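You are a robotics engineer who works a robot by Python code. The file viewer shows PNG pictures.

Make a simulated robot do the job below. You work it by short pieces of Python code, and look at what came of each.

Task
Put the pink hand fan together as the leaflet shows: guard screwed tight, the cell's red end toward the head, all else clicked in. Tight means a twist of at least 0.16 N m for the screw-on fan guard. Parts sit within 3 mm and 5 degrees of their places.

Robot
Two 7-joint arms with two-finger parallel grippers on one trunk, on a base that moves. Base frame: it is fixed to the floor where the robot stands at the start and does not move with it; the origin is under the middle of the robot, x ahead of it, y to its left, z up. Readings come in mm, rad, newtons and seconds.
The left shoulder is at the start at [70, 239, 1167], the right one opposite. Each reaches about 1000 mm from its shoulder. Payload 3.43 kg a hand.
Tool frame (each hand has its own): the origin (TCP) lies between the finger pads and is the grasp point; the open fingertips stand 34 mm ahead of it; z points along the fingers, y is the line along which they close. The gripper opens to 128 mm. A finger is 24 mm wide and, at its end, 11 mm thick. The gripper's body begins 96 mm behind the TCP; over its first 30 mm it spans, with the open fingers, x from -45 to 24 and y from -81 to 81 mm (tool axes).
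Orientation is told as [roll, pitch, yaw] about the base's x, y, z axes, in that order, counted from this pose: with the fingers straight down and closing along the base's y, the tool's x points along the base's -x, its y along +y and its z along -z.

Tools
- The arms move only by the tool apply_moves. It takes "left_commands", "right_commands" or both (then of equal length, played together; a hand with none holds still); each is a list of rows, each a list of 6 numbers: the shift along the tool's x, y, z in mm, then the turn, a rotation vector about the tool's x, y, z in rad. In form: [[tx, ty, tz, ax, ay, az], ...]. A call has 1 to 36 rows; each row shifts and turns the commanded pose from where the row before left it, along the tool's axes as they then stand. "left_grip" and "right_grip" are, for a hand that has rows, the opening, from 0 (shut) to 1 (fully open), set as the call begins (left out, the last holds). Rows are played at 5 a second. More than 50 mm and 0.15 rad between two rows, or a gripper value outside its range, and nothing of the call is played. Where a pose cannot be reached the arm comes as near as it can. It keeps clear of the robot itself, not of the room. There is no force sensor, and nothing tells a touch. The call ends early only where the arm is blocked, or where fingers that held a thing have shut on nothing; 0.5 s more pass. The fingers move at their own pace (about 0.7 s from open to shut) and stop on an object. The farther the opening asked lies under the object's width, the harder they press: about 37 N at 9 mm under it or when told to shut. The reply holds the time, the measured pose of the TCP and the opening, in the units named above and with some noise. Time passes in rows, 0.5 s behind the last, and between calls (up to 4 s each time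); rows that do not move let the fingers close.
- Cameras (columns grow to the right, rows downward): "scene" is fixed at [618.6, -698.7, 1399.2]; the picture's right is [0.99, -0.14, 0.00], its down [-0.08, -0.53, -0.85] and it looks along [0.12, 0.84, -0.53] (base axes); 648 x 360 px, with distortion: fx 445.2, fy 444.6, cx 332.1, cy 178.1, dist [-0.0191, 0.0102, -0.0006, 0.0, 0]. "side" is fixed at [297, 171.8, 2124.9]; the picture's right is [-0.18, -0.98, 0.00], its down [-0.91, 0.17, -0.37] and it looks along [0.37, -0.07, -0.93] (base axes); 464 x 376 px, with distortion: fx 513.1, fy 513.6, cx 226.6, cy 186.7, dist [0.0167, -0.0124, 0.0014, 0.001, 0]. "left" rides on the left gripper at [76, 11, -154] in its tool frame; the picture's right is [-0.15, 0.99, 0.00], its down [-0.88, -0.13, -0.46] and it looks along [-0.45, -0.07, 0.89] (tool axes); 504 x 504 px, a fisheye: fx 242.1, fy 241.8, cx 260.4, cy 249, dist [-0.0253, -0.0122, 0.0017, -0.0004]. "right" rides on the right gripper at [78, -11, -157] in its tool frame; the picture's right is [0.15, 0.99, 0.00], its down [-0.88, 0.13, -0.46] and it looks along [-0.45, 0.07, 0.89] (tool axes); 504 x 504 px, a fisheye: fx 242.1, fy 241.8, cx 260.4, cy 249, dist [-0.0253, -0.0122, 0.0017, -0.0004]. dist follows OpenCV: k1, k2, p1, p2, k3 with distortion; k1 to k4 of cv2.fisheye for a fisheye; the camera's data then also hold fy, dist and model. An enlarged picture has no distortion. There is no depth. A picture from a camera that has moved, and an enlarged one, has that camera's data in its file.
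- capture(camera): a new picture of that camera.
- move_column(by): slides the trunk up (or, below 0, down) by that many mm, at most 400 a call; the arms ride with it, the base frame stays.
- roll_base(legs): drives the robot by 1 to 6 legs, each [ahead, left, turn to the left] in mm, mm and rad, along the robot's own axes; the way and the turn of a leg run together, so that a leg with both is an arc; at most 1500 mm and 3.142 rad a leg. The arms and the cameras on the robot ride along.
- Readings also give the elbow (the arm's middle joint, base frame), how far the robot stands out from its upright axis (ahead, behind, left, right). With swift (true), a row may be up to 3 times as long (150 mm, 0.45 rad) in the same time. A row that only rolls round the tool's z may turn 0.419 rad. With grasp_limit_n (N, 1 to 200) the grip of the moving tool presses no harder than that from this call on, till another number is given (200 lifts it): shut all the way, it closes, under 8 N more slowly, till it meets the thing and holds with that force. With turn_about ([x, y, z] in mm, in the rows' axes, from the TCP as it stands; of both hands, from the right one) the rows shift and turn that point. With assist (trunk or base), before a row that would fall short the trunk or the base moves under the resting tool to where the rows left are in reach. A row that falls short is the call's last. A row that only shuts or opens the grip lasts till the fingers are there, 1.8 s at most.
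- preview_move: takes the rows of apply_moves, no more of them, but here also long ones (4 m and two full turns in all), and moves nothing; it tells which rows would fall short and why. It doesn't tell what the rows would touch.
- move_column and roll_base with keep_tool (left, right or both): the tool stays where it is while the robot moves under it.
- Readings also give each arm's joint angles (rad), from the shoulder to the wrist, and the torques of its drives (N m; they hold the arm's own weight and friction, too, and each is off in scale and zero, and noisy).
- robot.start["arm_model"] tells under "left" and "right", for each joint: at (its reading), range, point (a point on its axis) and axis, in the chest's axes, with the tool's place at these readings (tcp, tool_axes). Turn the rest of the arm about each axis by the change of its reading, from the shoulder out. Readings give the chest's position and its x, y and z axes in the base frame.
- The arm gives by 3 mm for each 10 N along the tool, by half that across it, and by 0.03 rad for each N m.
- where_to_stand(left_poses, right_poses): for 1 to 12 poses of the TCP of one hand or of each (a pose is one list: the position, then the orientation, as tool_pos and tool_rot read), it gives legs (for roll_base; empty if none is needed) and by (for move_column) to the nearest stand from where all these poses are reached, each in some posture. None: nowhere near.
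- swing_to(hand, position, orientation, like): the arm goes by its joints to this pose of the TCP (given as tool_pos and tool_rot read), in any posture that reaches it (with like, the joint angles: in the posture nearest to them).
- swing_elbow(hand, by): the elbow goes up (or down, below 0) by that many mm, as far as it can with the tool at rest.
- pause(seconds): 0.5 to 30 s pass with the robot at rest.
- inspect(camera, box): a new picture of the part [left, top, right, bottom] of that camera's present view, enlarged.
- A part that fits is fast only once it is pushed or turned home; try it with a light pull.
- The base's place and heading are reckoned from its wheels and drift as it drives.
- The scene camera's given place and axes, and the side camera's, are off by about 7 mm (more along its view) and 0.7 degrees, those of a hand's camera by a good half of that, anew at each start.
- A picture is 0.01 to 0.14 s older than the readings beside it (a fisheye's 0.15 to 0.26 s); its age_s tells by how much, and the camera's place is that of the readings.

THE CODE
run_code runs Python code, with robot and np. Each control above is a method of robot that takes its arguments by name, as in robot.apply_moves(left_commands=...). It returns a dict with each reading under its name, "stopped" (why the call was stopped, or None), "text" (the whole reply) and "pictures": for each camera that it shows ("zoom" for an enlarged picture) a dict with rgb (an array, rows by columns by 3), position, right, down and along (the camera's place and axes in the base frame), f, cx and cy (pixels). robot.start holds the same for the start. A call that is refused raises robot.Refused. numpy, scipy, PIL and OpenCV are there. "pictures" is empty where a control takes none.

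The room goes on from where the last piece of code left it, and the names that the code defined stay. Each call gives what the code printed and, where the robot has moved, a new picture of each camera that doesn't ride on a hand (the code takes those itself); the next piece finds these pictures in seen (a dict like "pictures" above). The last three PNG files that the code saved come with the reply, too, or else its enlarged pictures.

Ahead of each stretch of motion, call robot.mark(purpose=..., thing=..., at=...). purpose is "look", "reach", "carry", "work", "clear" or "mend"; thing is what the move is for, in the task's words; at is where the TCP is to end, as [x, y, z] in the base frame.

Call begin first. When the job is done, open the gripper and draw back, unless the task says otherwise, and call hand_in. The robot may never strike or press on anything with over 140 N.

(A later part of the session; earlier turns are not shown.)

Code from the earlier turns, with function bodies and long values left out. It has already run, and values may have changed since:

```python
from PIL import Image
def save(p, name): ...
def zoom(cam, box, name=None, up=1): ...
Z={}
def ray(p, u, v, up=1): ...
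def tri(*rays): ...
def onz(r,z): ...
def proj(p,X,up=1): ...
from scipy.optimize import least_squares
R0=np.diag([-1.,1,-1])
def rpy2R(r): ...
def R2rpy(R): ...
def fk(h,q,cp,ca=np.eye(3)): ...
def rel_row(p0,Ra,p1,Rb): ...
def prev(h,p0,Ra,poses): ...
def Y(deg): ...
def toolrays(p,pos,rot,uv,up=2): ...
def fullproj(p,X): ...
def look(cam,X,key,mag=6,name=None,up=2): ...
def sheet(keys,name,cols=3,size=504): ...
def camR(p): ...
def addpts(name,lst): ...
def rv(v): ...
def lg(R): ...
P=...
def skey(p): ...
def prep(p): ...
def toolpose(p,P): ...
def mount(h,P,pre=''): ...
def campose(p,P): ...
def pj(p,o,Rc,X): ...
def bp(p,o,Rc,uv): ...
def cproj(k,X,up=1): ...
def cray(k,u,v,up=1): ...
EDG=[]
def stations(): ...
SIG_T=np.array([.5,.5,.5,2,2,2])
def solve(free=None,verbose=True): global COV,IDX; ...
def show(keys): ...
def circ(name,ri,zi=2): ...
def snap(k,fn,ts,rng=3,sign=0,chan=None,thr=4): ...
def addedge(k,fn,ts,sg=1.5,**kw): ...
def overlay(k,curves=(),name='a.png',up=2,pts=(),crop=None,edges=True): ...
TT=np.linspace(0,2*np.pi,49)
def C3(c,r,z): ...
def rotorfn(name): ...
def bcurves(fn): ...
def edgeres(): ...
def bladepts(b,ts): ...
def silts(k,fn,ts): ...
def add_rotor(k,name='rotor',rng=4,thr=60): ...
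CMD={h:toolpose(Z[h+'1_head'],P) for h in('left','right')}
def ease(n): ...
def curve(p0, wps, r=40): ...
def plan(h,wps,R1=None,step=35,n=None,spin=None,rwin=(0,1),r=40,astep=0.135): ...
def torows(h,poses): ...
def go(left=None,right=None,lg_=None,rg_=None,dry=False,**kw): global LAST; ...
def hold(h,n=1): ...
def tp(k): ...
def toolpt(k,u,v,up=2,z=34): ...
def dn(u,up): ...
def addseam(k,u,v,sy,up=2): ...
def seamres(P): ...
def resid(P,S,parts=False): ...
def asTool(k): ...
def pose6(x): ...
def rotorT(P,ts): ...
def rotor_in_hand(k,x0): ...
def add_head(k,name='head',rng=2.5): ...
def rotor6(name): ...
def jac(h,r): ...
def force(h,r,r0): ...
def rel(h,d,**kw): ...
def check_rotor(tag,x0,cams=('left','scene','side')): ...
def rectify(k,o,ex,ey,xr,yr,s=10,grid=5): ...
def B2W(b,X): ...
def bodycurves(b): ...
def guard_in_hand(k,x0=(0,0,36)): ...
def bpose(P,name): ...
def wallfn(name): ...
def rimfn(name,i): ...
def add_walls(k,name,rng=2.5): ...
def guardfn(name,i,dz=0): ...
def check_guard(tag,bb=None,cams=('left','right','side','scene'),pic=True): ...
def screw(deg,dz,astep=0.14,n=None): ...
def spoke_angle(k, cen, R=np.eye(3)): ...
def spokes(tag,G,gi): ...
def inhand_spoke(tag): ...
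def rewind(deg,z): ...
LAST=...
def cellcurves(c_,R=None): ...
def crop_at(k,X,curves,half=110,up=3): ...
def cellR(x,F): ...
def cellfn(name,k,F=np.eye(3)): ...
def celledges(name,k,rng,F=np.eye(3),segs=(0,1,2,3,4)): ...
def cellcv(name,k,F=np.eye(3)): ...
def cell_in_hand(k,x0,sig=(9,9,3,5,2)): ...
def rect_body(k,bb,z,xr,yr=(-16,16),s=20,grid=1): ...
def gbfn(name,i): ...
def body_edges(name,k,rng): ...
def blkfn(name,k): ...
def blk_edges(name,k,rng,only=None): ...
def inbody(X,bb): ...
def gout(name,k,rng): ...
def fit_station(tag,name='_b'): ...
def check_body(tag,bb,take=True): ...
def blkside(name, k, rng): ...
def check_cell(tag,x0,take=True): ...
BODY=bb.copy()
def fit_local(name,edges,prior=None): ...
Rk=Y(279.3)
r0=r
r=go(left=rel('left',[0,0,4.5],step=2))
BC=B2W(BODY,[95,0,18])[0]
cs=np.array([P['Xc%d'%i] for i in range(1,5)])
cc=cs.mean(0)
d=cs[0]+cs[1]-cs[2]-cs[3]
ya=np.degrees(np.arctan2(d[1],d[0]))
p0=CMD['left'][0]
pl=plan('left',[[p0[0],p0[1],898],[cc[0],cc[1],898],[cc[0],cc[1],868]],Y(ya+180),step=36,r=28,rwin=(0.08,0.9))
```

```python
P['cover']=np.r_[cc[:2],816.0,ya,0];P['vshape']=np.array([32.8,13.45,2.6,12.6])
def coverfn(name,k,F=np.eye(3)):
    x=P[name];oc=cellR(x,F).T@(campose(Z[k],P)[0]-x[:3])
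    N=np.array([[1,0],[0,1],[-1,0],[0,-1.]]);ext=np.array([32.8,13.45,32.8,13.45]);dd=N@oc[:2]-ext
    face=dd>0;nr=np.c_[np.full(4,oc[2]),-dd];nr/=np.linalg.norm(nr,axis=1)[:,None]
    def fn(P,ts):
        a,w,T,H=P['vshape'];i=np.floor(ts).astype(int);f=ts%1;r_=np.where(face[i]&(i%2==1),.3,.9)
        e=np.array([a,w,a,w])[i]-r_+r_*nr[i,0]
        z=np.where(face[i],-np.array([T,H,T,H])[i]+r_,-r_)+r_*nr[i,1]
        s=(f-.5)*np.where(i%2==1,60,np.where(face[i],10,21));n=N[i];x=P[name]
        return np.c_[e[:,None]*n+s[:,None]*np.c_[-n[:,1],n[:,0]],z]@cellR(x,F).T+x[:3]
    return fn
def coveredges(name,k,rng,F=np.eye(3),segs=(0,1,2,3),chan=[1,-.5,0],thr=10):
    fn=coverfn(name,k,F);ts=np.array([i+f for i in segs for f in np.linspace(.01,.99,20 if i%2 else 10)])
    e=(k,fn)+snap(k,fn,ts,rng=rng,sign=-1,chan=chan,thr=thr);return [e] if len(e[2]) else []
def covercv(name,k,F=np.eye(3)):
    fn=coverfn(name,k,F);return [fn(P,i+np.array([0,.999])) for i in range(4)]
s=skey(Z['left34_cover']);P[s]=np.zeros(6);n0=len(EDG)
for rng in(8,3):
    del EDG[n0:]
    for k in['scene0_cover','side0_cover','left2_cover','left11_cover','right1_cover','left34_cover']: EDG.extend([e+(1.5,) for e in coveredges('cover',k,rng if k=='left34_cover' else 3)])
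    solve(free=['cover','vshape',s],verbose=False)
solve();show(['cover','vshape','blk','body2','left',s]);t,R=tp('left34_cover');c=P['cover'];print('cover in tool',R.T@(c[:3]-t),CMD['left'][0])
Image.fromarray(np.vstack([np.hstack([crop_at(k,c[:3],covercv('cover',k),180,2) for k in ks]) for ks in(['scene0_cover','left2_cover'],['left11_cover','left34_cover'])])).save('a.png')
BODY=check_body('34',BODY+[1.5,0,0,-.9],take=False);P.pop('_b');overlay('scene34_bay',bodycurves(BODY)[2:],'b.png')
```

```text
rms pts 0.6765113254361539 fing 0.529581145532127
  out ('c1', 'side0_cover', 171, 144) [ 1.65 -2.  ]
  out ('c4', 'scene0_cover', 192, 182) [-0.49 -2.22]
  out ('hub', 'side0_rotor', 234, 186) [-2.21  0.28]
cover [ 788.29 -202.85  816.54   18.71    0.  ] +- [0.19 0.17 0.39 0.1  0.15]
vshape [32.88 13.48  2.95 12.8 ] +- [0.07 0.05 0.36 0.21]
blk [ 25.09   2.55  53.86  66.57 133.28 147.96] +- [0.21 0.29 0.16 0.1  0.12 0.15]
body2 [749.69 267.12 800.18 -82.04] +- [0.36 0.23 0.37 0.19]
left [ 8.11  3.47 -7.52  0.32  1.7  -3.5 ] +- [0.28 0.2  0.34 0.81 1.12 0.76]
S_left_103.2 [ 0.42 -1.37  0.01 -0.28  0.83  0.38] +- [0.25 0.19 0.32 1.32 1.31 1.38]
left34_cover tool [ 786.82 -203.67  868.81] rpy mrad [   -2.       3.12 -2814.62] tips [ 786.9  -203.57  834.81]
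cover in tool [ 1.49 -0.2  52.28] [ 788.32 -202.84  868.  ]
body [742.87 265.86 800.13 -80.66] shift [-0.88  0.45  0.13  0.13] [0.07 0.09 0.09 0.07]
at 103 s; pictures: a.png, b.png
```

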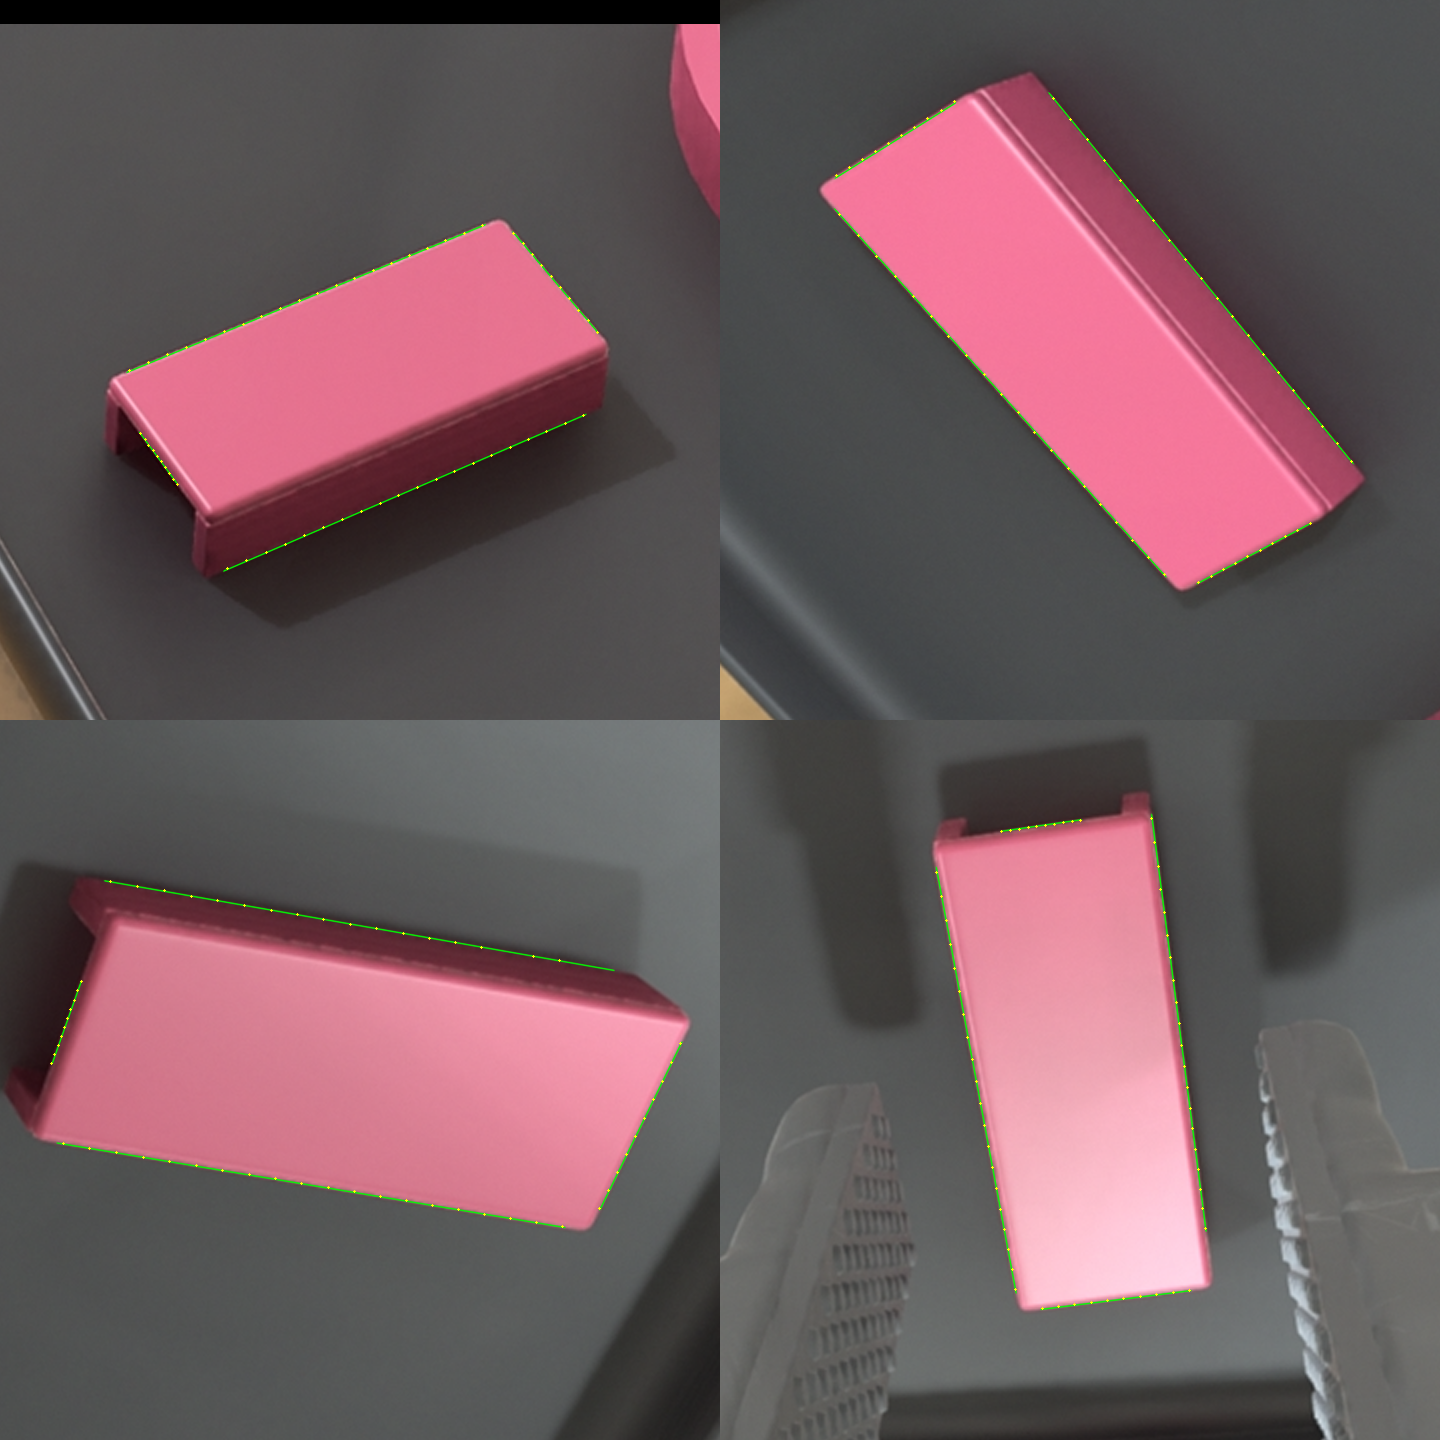

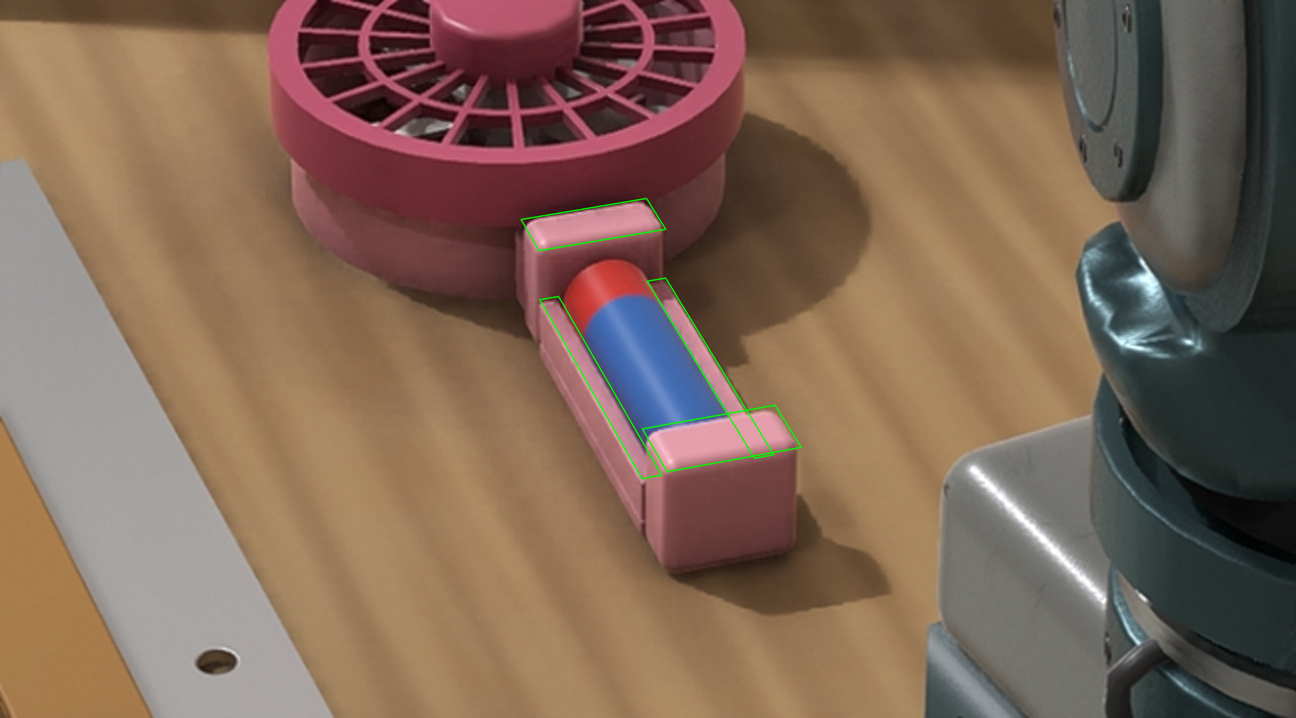

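```python
def cover_in_hand(k,x0,sig=(9,9,1.5,5,1)):
    kt=asTool(k);P['_v']=np.array(x0,float)
    for rng in(12,4,2.5): o=fit_local('_v',coveredges('_v',kt,rng,R0),(np.array(x0,float),np.array(sig,float)))
    print('cover in hand',*o);im=overlay(kt,covercv('_v',kt,R0),None,2);return P.pop('_v'),im
go(left=plan('left',[[c[0]+.3,c[1],842.0]],Y(c[3]+180),step=8))
r=go(left=hold('left'),lg_=0,grasp_limit_n=28)
look('left',c[:3],'left35_cover',mag=4);v35,im=cover_in_hand('left35_cover',[0,0,r['left_tool_pos'][2]-c[2],0,0]);Image.fromarray(im).save('c.png')
b=BODY;YV=b[3]+360-v35[3]
tg=B2W(b,[99.93,0,25+12.8+5])[0]-Y(YV)@v35[:3];print(tg,YV)
p0=CMD['left'][0]
pl=plan('left',[[p0[0],p0[1],890],[tg[0],tg[1],893],tg+[0,0,7]],Y(YV),step=34,r=25,rwin=(0.07,0.92))+[(tg+[0,0,z],Y(YV)) for z in(4,1.7,0)]
if 24<r['left_grip_width']<28 and abs(v35[3])<1.5 and 'every row' in go(left=pl,dry=True):
    robot.mark(purpose='carry',thing='cell cover',at=list(tg-[0,0,18]))
    go(left=pl)
    bb=check_body('36',BODY);print(fit_station('36'))
    overlay('left36_bay',bodycurves(bb)[2:],'a.png');overlay('scene36_bay',[],'b.png',3,crop=(600,200,1400,1000))
```

```text
t 104.7 rows 6 stopped None
  left pos [787.8, -204.1, 842.6] rot [-0.002, 0.004, -2.815] w 44.1 err [-0.79 -1.25  0.6 ] [ 3.18 -3.15  0.  ]
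   q [1.658, -0.019, -1.915, 1.578, -1.487, 1.227, 1.89] tau [22.83, 1.62, 7.23, -0.8, 0.08, -0.45, -0.09] elbow [748.2, 113.2, 1192.1] chest [254.8, -90.3, 1165.3]
t 105.7 rows 1 stopped None
  left pos [788.0, -204.3, 842.9] rot [0.0, -0.002, -2.815] w 26.3 err [-0.59 -1.45  0.9 ] [-0.64  1.89  0.  ]
   q [1.655, -0.017, -1.911, 1.574, -1.485, 1.225, 1.887] tau [24.11, 2.9, 7.3, -0.4, 0.16, -0.35, -0.16] elbow [748.1, 117.1, 1190.8] chest [254.7, -90.6, 1165.3]
cover in hand [ 0.38 -0.26 26.5  -0.26 -0.51] [0.25 0.1  0.69 0.21 0.54] 0.31762626002246463 56
[759.42 166.92 869.42] 279.60088175298716
19 rows: every row is in reach
t 109.9 rows 19 stopped None
  left pos [758.4, 165.3, 869.1] rot [-0.004, 0.0, -1.399] w 26.2 err [-1.02 -1.62 -0.32] [-0.68  3.94  4.23]
   q [1.85, 0.826, -2.128, 2.119, -1.59, 1.176, 2.983] tau [18.37, -2.26, 5.65, -0.12, 0.15, -0.47, -0.1] elbow [620.1, 450.8, 1237.7] chest [255.8, -86.2, 1167.0]
body [742.87 265.84 800.13 -80.71] shift [-0.01 -0.02  0.01 -0.06] [0.08 0.08 0.09 0.06]
(array([-0.56,  0.81,  0.57,  1.36,  0.6 ,  0.48]), array([0.33, 0.09, 0.14, 1.46, 3.06, 3.01]), np.float64(0.23513149338933256), 156)
at 110 s; pictures: scene, side, c.png, a.png, b.png
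```

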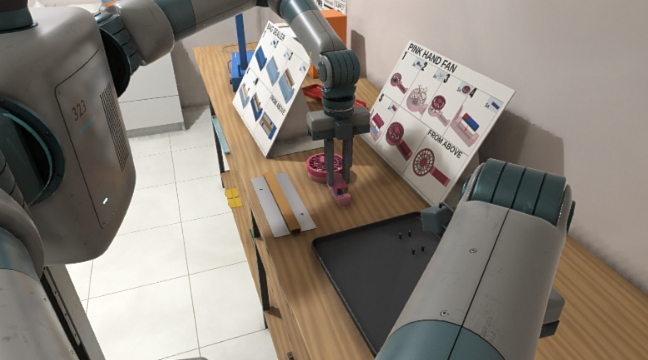

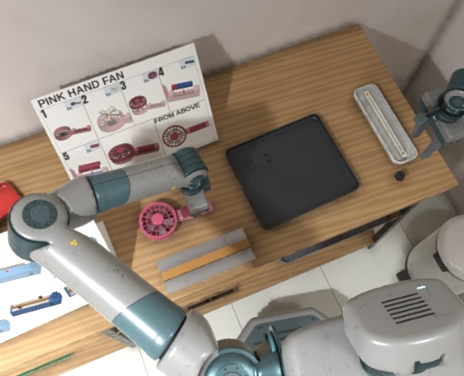

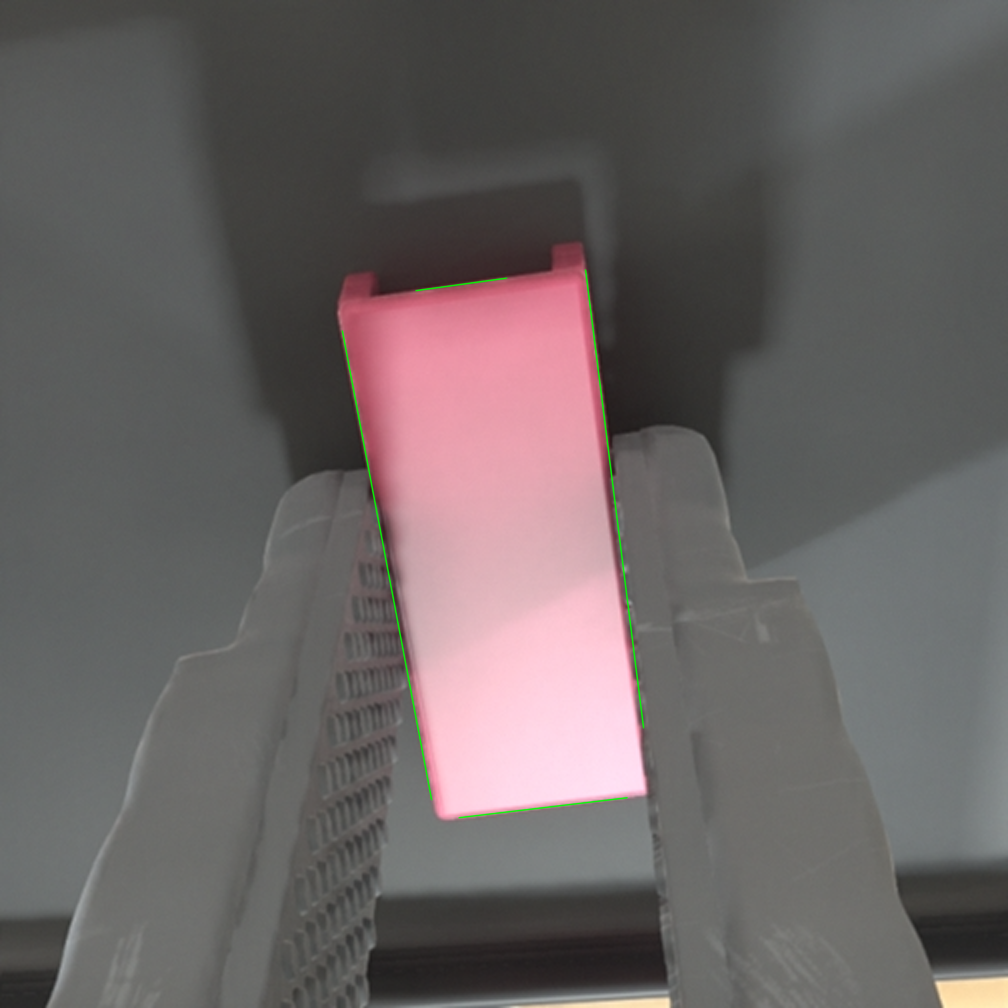

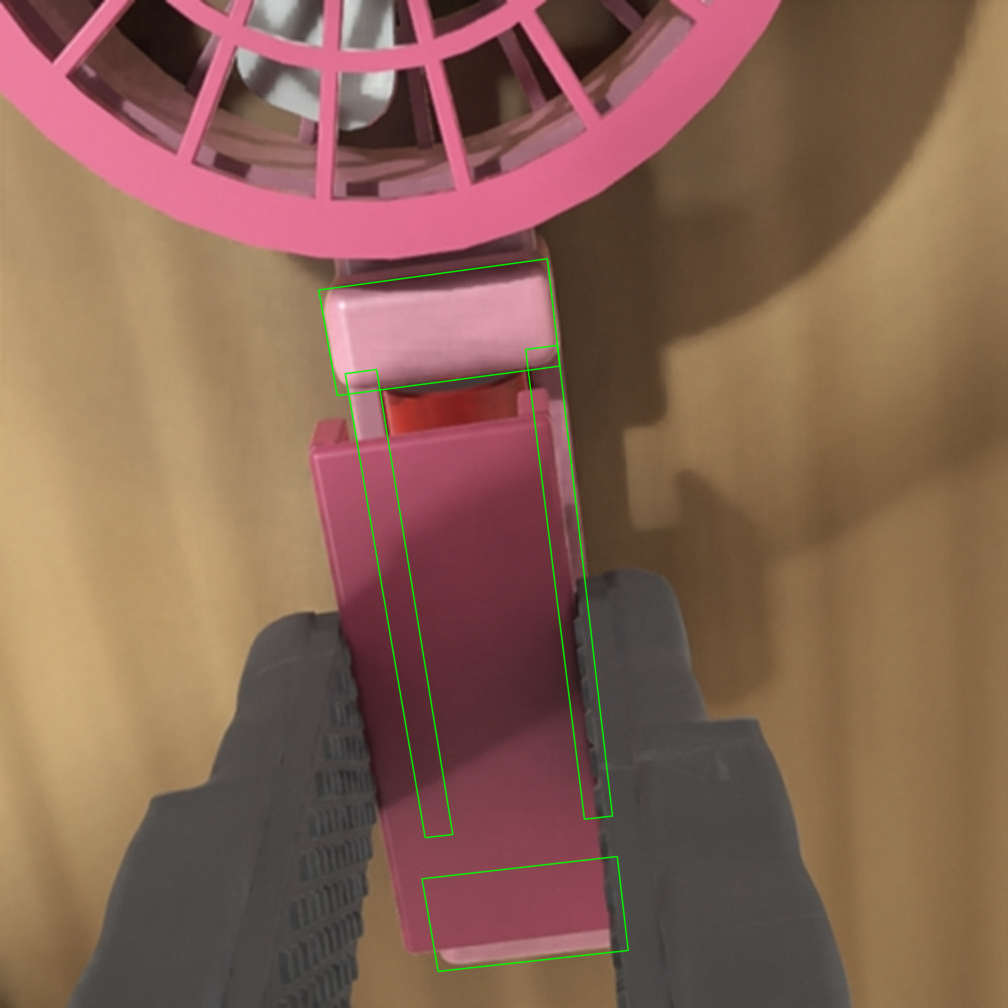

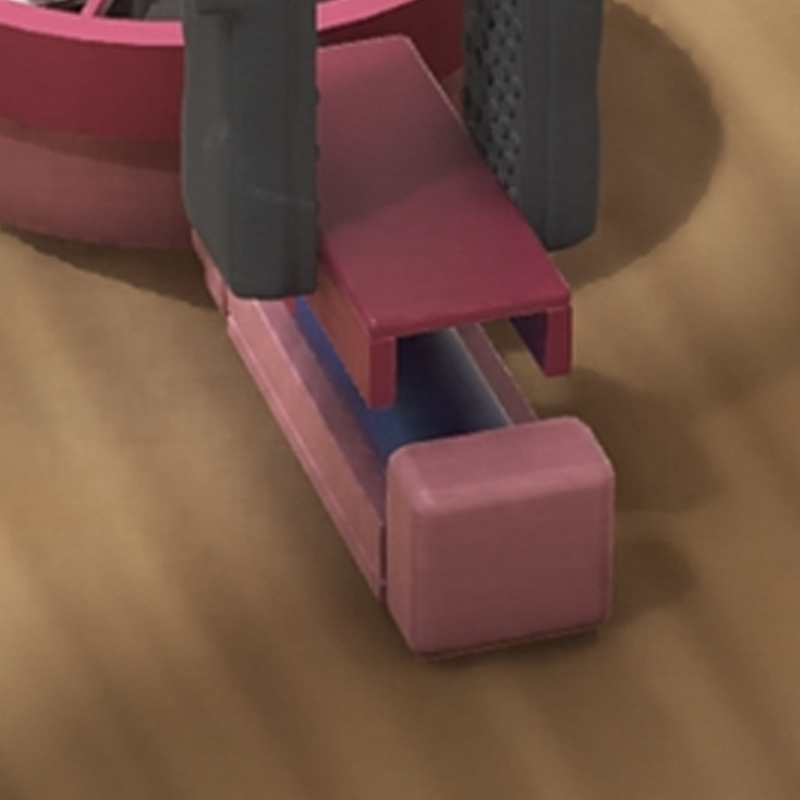

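```python
def blklat(name,k,rng):
    bb=bpose(P,name);oc=inbody(campose(Z[k],P)[0],bb);sgs=np.array([1,-1]);dd=sgs*oc[1]-13.47
    nr=np.c_[np.full(2,oc[2]-23),-dd];nr/=np.linalg.norm(nr,axis=1)[:,None]
    def fn(P,ts):
        i=np.floor(ts).astype(int);f=ts%1;sg=sgs[i]
        return B2W(bpose(P,name),np.c_[60.2-sg*(f-.5)*6,sg*(10.97+2.5*nr[i,0]),22.6+2.5*nr[i,1]])
    ts=np.array([i+f for i in range(2) if dd[i]<1 for f in np.linspace(.02,.98,8)])
    return [(k,fn)+snap(k,fn,ts,rng=rng,sign=-1,chan=[1,-2,1.5],thr=6)]
def fit_station(tag,name='_b'):
    kb,kh='left%s_bay'%tag,'left%s_head'%tag;s=skey(Z[kb]);P[s]=np.zeros(6);pr=(np.zeros(6),SIG_T*1.5)
    for rng in(12,5): fit_local(s,gout(name,kb,rng)+gout(name,kh,rng),pr)
    for rng in(3.5,2): o=fit_local(s,gout(name,kb,rng)+gout(name,kh,rng)+body_edges(name,kh,rng)[:1]+body_edges(name,kb,rng)[:1]+blk_edges(name,kb,rng,[1,3])+blklat(name,kb,rng),pr)
    return o
def legfn(name,end):
    def fn(P,ts):
        a,w,T,H=P['vshape'];sg=np.where(ts<1,1,-1);x=P[name]
        return np.c_[np.full(len(ts),end*(a-.1)),sg*(w-1.5)+end*(ts%1-.5)*1.2,np.full(len(ts),-H+.1)]@cellR(x,np.eye(3)).T+x[:3]
    return fn
LT=np.array([.05,.35,.65,.95,1.05,1.35,1.65,1.95])
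def check_cover(tag,take=True,legs=True,x0=None):
    bb=check_body(tag,BODY,take);K=lambda c_,w:c_+tag+'_'+w;o=fit_station(tag);kl,ks=K('left','bay'),K('scene','bay')
    t,R=toolpose(Z[kl],P);print('tips in body',inbody(t+34*R[:,2],bb),o[0],o[2:],'cover by grip',inbody(t+R@v35[:3],bb))
    P['_v']=np.r_[t+R@v35[:3] if x0 is None else B2W(bb,x0)[0],bb[3],0];x0=P['_v'].copy()
    for rng in(5,3,2):
        e=[]
        for k,end in((kl,-1),(ks,1)):
            fn=coverfn('_v',k);ts=np.array([i+f for i in range(4) for f in np.linspace(.01,.99,16 if i%2 else 10)])
            e.append((k,fn)+snap(k,fn,ts,rng=rng if k==kl else min(rng,2.5),thr=6))
            if legs: e.append((k,legfn('_v',end))+snap(k,legfn('_v',end),LT,rng=rng if k==kl else min(rng,2.5),thr=6))
        o=fit_local('_v',e,(x0,np.array([2,2,2,1,1])))
    print('cover in body',inbody(o[0],bb),'yaw',o[0][3]-bb[3],'pitch',o[0][4],'sd',o[1],o[2:],'in tool',R.T@(o[0][:3]-t))
    lc=lambda end:[legfn('_v',end)(P,np.array([i,i+.99])) for i in(0,1)] if legs else []
    fnb,tsb=blkfn('_b',kl)
    overlay(kl,covercv('_v',kl)+lc(-1)+[gbfn('_b',3)(P,TT)]+[fnb(P,np.array([i,i+.99])) for i in(1,3)],'a.png',3,crop=(350,250,1150,1512));overlay(ks,covercv('_v',ks)+lc(1),'b.png',4,crop=(800,280,1866,1346))
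    return P.pop('_b'),P.pop('_v')
bb,v36=check_cover('36',take=False);print(CMD['left'][0],toolpose(Z['left36_bay'],P)[0])
```

```text
body [742.87 265.84 800.13 -80.71] shift [-0.01 -0.02  0.01 -0.06] [0.08 0.08 0.09 0.06]
tips in body [100.78  -1.73  35.56] [-0.82  0.78  0.59  1.14  0.68 -2.05] (np.float64(0.23125840561841066), 184) cover by grip [100.41  -1.95  43.06]
cover in body [100.37  -1.81  43.05] yaw 0.4916832020747677 pitch 0.17414675478007435 sd [0.05 0.06 0.1  0.15 0.19] (np.float64(0.41647384567286366), 105) in tool [ 0.42 -0.11 26.51]
[759.42 166.92 869.42] [757.58 166.08 869.69]
at 110 s; pictures: a.png, b.png
```

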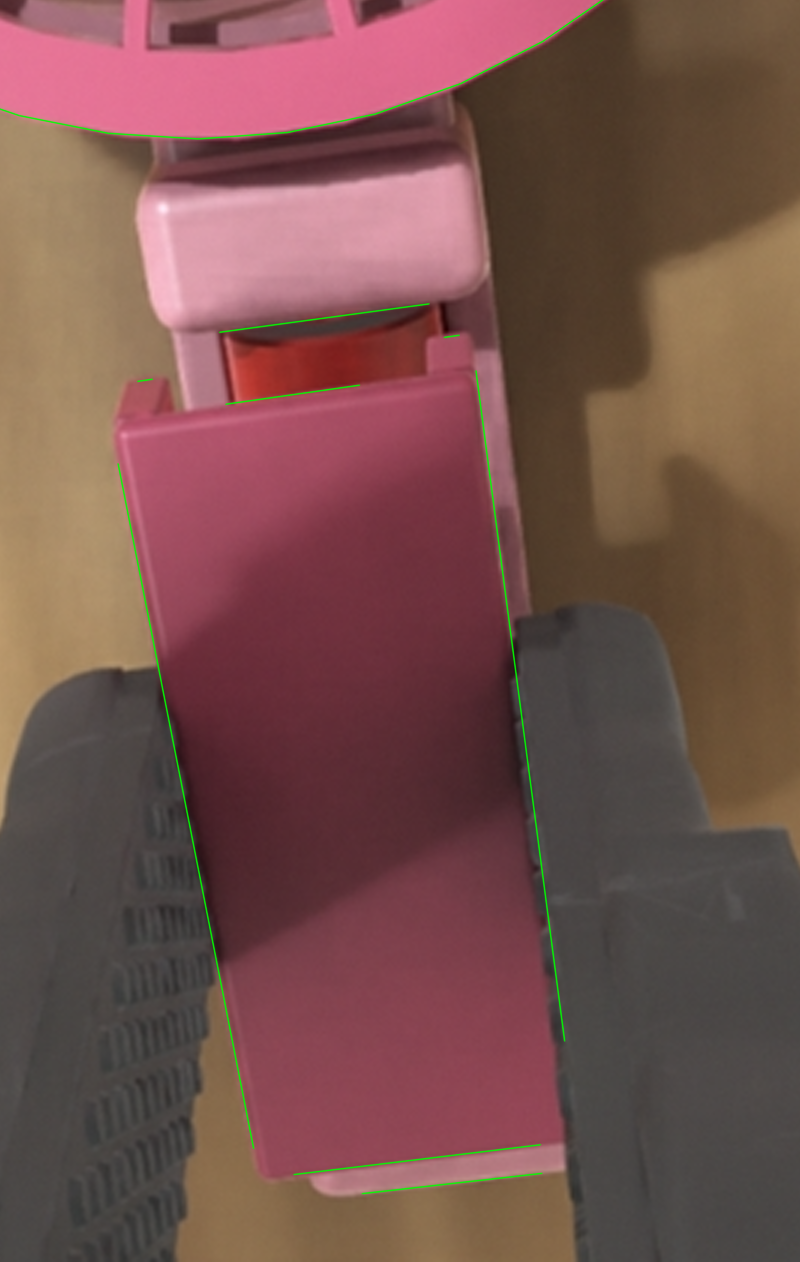

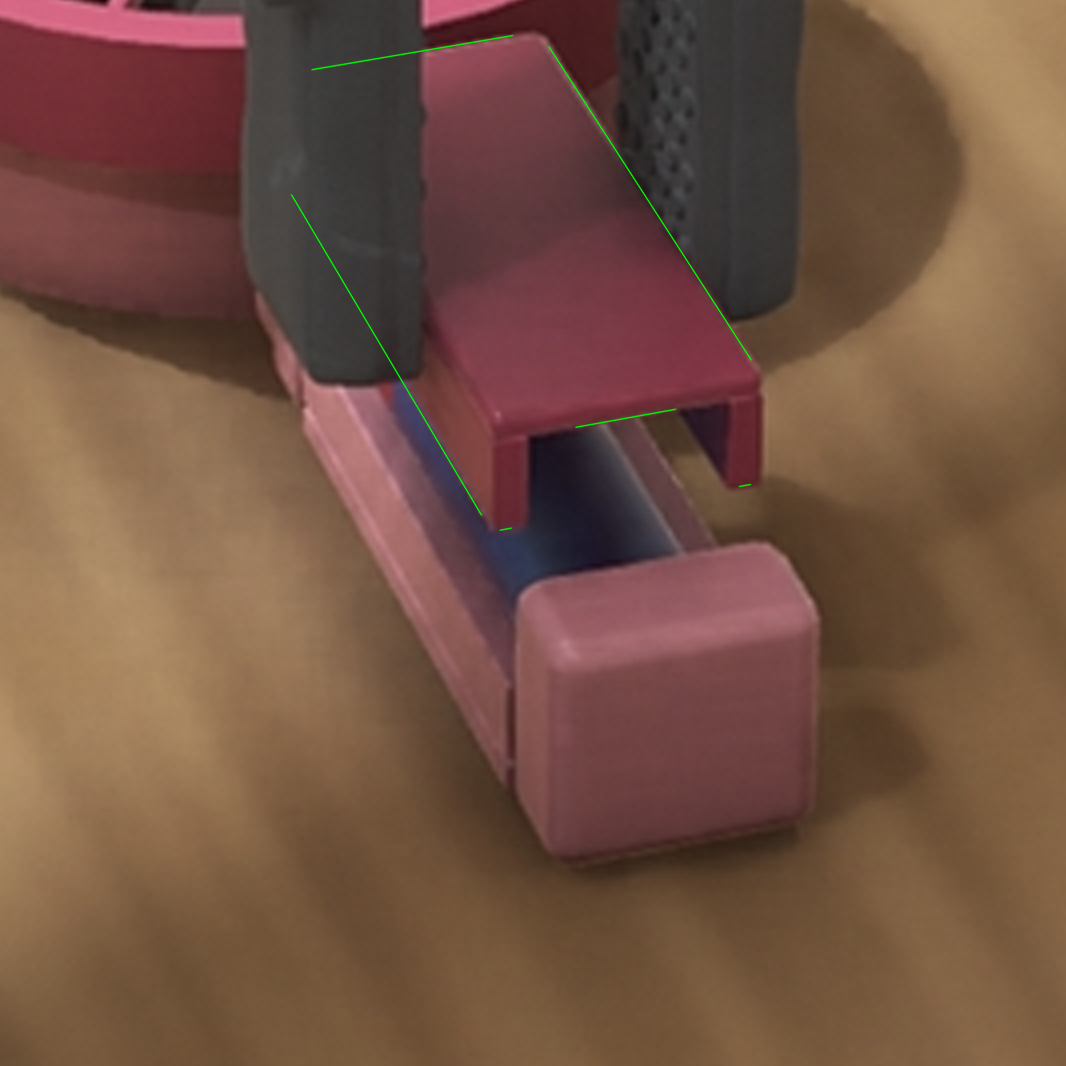

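```python
BODY=bb.copy();r0=LAST
r=go(left=plan('left',[CMD['left'][0]+[0.6,0.45,-4]],Y(YV-0.45),n=3));print(force('left',r,r0))
bb,v37=check_cover('37');print(CMD['left'][0],toolpose(Z['left37_bay'],P)[0])
```

```text
t 110.8 rows 3 stopped None
  left pos [758.2, 168.1, 866.0] rot [-0.001, 0.0, -1.408] w 26.2 err [-1.82  0.73  0.58] [-0.16  0.99  3.08]
   q [1.845, 0.827, -2.129, 2.117, -1.595, 1.173, 2.971] tau [17.9, -2.1, 6.27, -0.47, 0.13, -0.4, -0.17] elbow [621.8, 449.8, 1234.6] chest [255.8, -86.2, 1167.0]
[0.13 0.18 0.49]
body [742.87 265.84 800.14 -80.69] shift [0.01 0.   0.01 0.02] [0.08 0.08 0.09 0.06]
tips in body [100.13  -1.25  31.82] [-0.31 -1.28 -0.04  0.63  0.78  0.55] (np.float64(0.22726742178137918), 181) cover by grip [99.75 -1.49 39.32]
cover in body [99.48 -1.3  39.88] yaw -0.01077504020024378 pitch 0.36463818744608023 sd [0.05 0.05 0.1  0.15 0.18] (np.float64(0.26154874214654966), 104) in tool [ 0.65 -0.06 25.94]
[760.02 167.37 865.42] [757.89 166.82 865.96]
at 111 s; pictures: scene, side, a.png, b.png
```

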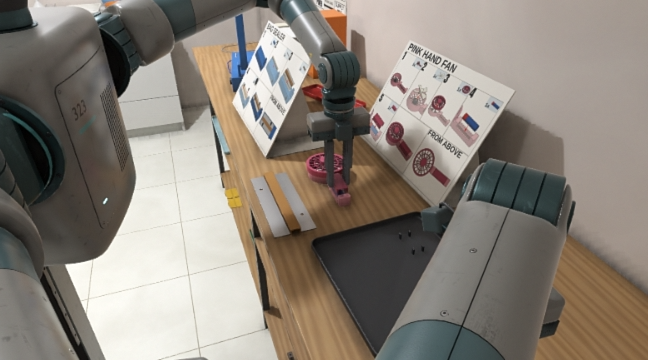

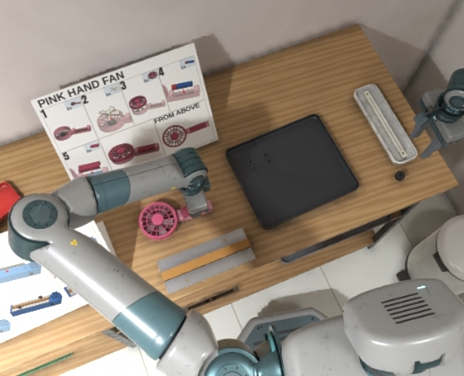

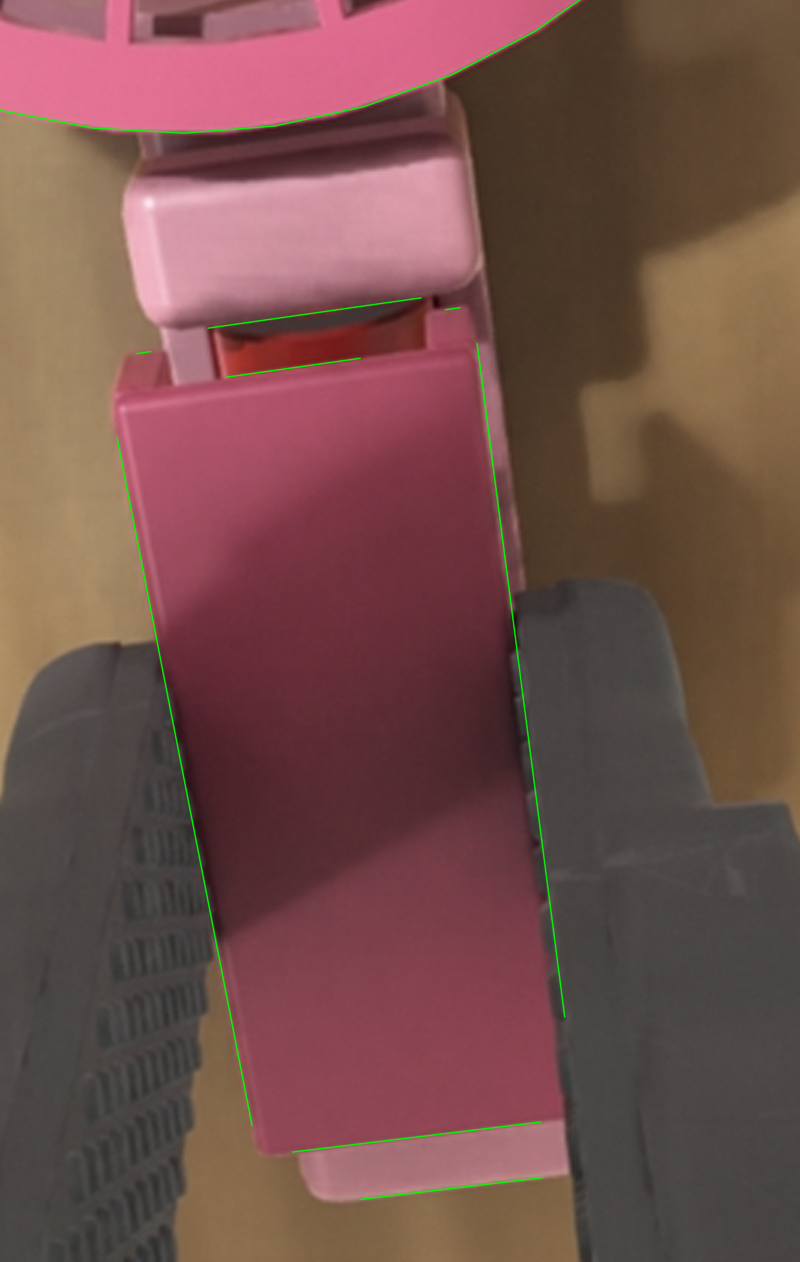

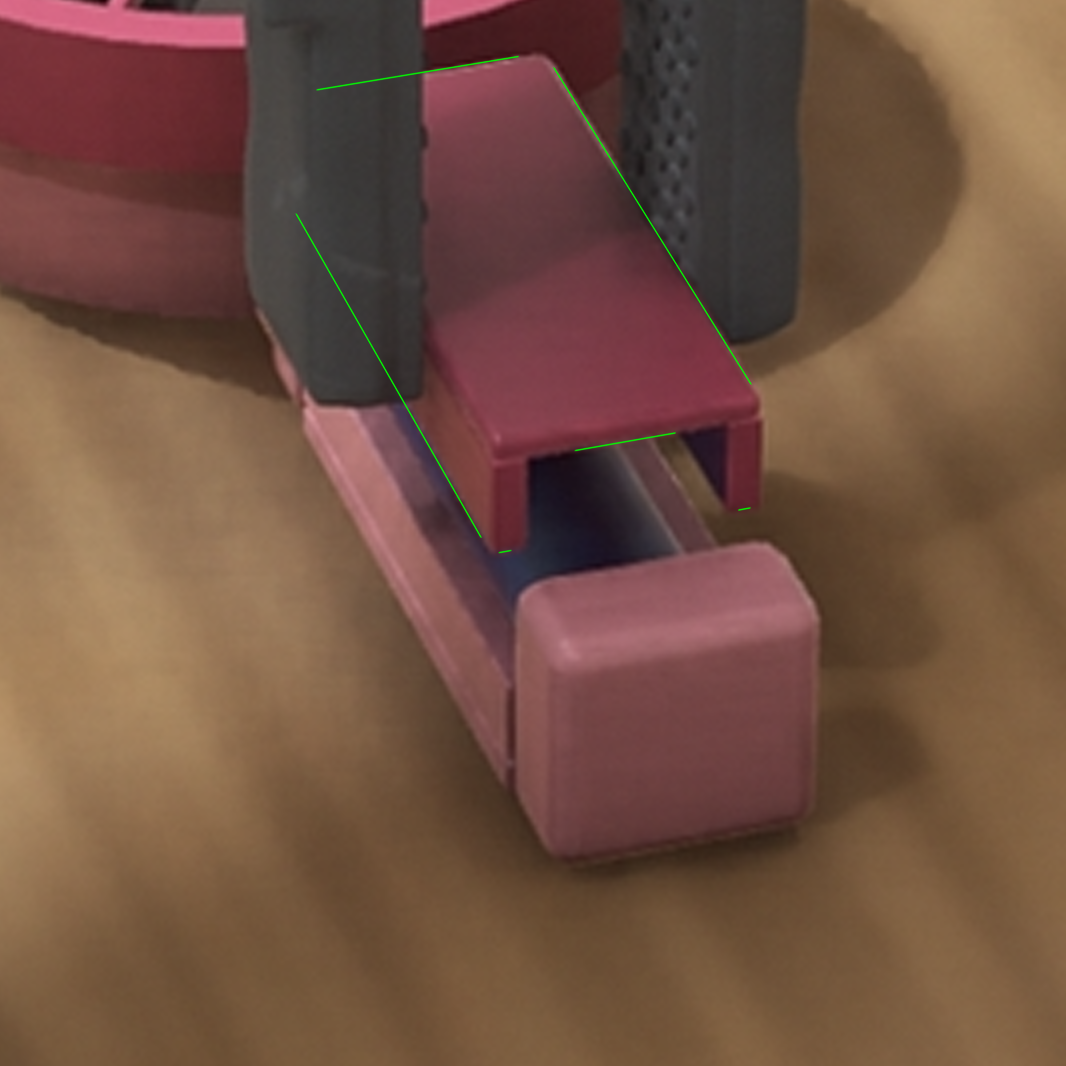

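```python
p0,Rk=CMD['left']
r=go(left=[(p0+np.array(d),Rk) for d in[(0.7,-0.15,-0.8),(1.0,-0.2,-2.3),(1.0,-0.2,-4.4),(1.0,-0.2,-6.5),(1.0,-0.2,-8)]]);print(force('left',r,r0))
bb,v38=check_cover('38',legs=False);print(CMD['left'][0],toolpose(Z['left38_bay'],P)[0])
```

```text
t 112.2 rows 5 stopped None
  left pos [759.5, 167.7, 857.5] rot [-0.001, 0.0, -1.408] w 26.2 err [-1.52  0.53  0.08] [-0.16  0.99  3.08]
   q [1.827, 0.824, -2.131, 2.108, -1.609, 1.164, 2.972] tau [19.11, -1.34, 6.77, 0.36, -0.11, -0.33, -0.12] elbow [626.1, 448.5, 1230.8] chest [255.9, -86.3, 1167.0]
[0.4  0.65 2.65]
body [742.88 265.83 800.14 -80.71] shift [ 0.01 -0.01  0.    0.  ] [0.08 0.08 0.1  0.06]
tips in body [100.54   0.2   24.27] [-0.13 -1.06  0.91  0.39  0.87 -1.19] (np.float64(0.195575452649615), 158) cover by grip [100.16  -0.04  31.78]
cover in body [100.15   0.12  31.68] yaw -0.5074806963680203 pitch -0.21850712770833935 sd [0.06 0.07 0.16 0.16 0.28] (np.float64(0.18745463513855537), 79) in tool [ 0.39 -0.09 26.59]
[761.02 167.17 857.42] [759.37 166.64 858.41]
at 112 s; pictures: scene, side, a.png, b.png
```

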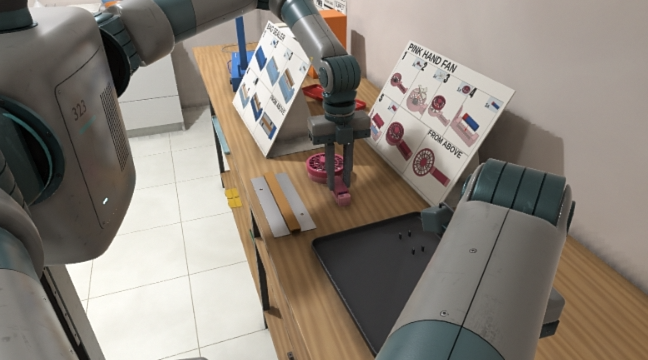

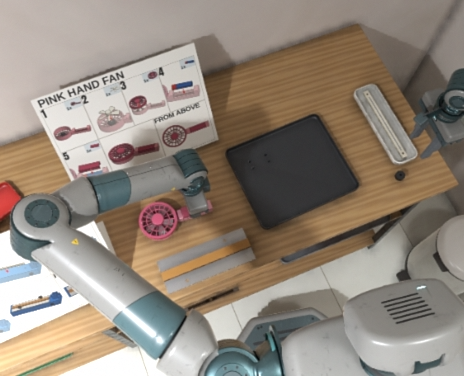

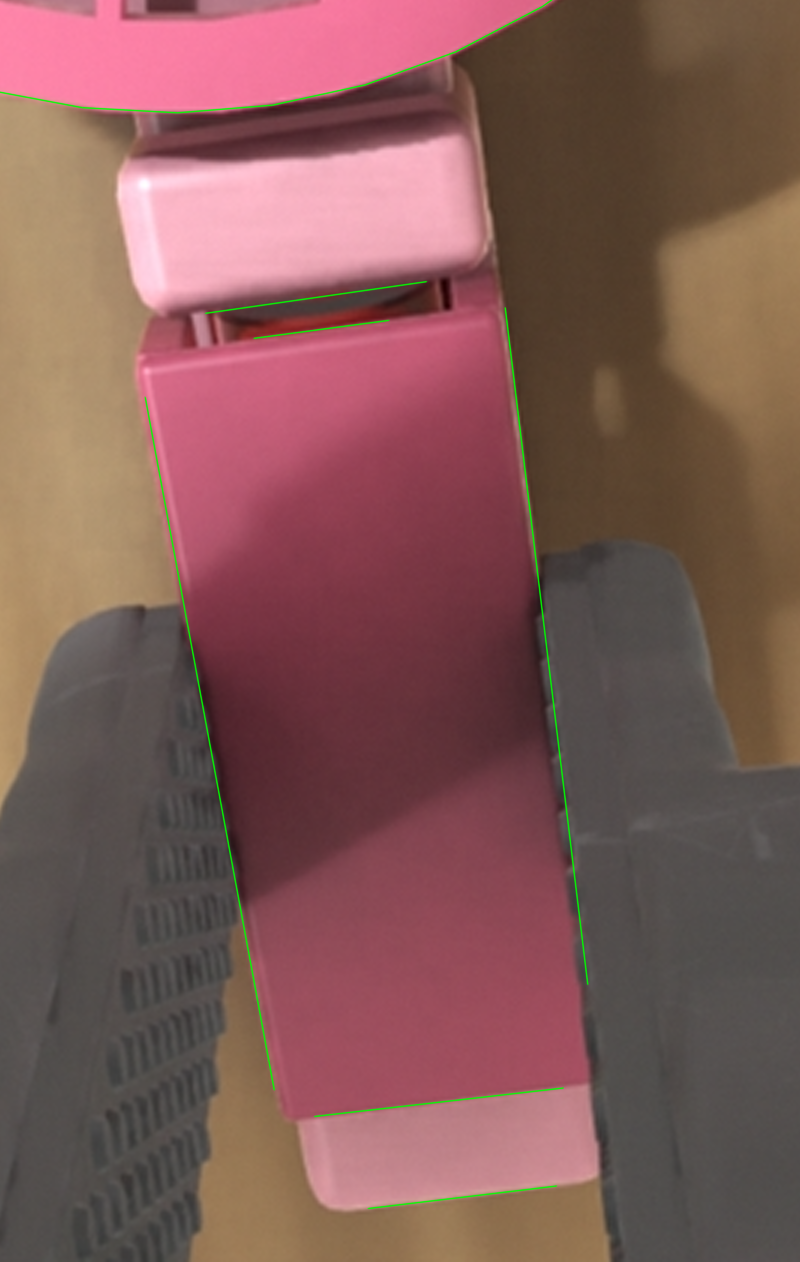

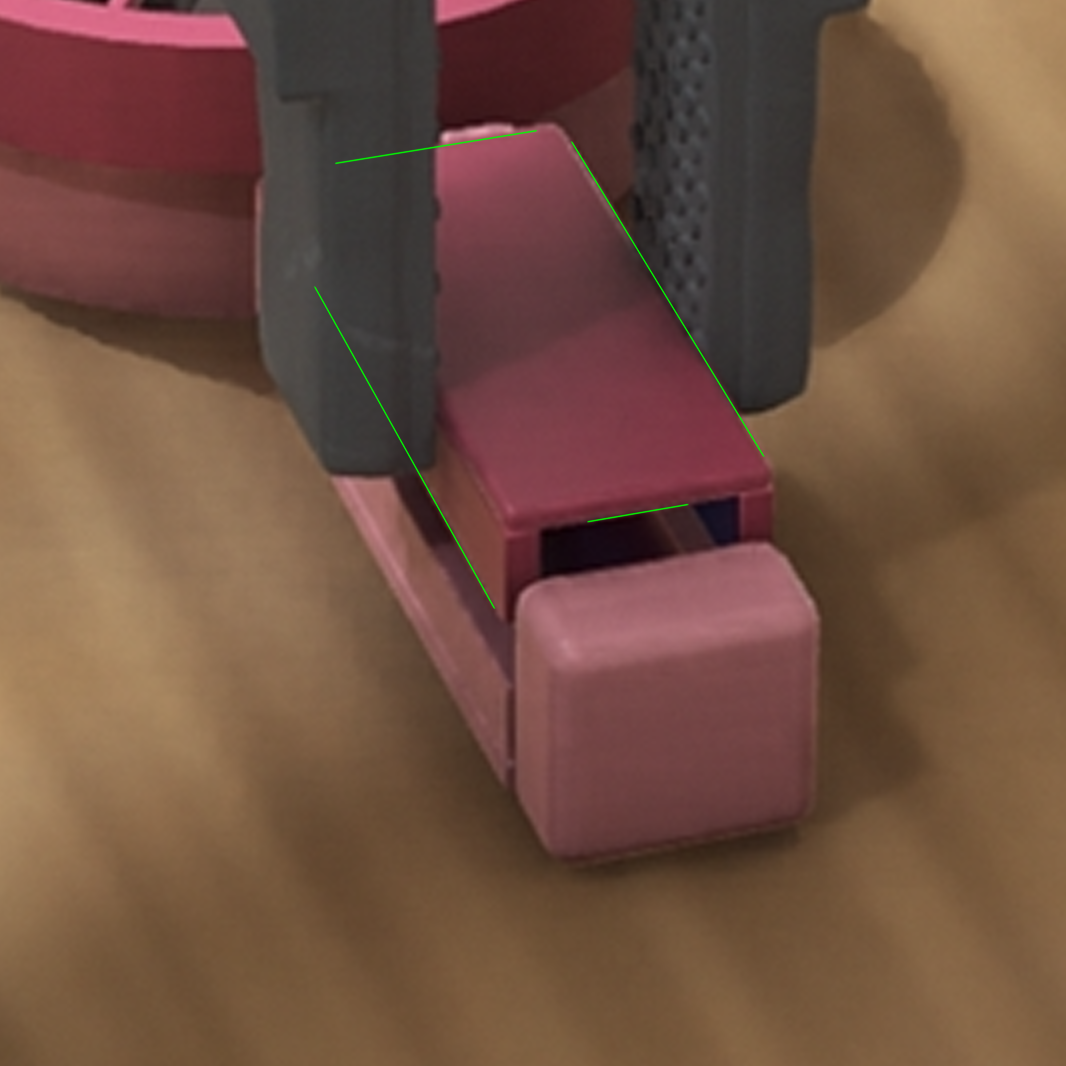

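```python
r0=LAST
robot.mark(purpose='work',thing='cell cover',at=[759.5,166.8,851.5])
r=go(left=rel('left',[-0.2,0,-12],step=3));print(force('left',r,r0))
bb,v39=check_cover('39',legs=False);print(CMD['left'][0],toolpose(Z['left39_bay'],P)[0])
```

```text
t 113.8 rows 8 stopped None
  left pos [758.7, 166.8, 850.4] rot [0.003, 0.001, -1.409] w 26.2 err [-2.12 -0.37  4.98] [ 1.47 -2.8   2.08]
   q [1.812, 0.82, -2.131, 2.105, -1.628, 1.157, 2.979] tau [12.82, -3.41, 3.92, -0.01, -0.11, -1.06, 0.1] elbow [626.0, 450.9, 1224.7] chest [253.8, -87.7, 1167.3]
[  1.18  -2.81 -14.04]
body [742.73 266.14 800.15 -80.73] shift [-0.14  0.3   0.02 -0.02] [0.08 0.08 0.1  0.07]
tips in body [100.72   0.01  17.19] [ 0.18 -0.06  0.94 -1.5   0.19 -1.47] (np.float64(0.2378952748567113), 171) cover by grip [100.33  -0.26  24.69]
cover in body [99.52  0.02 25.37] yaw -0.4583485234623197 pitch -1.1426471466603274 sd [0.06 0.09 0.15 0.18 0.29] (np.float64(0.6283717417786135), 84) in tool [ 1.19  0.03 25.82]
[760.82 167.17 845.42] [758.88 166.74 851.34]
at 114 s; pictures: scene, side, a.png, b.png
```

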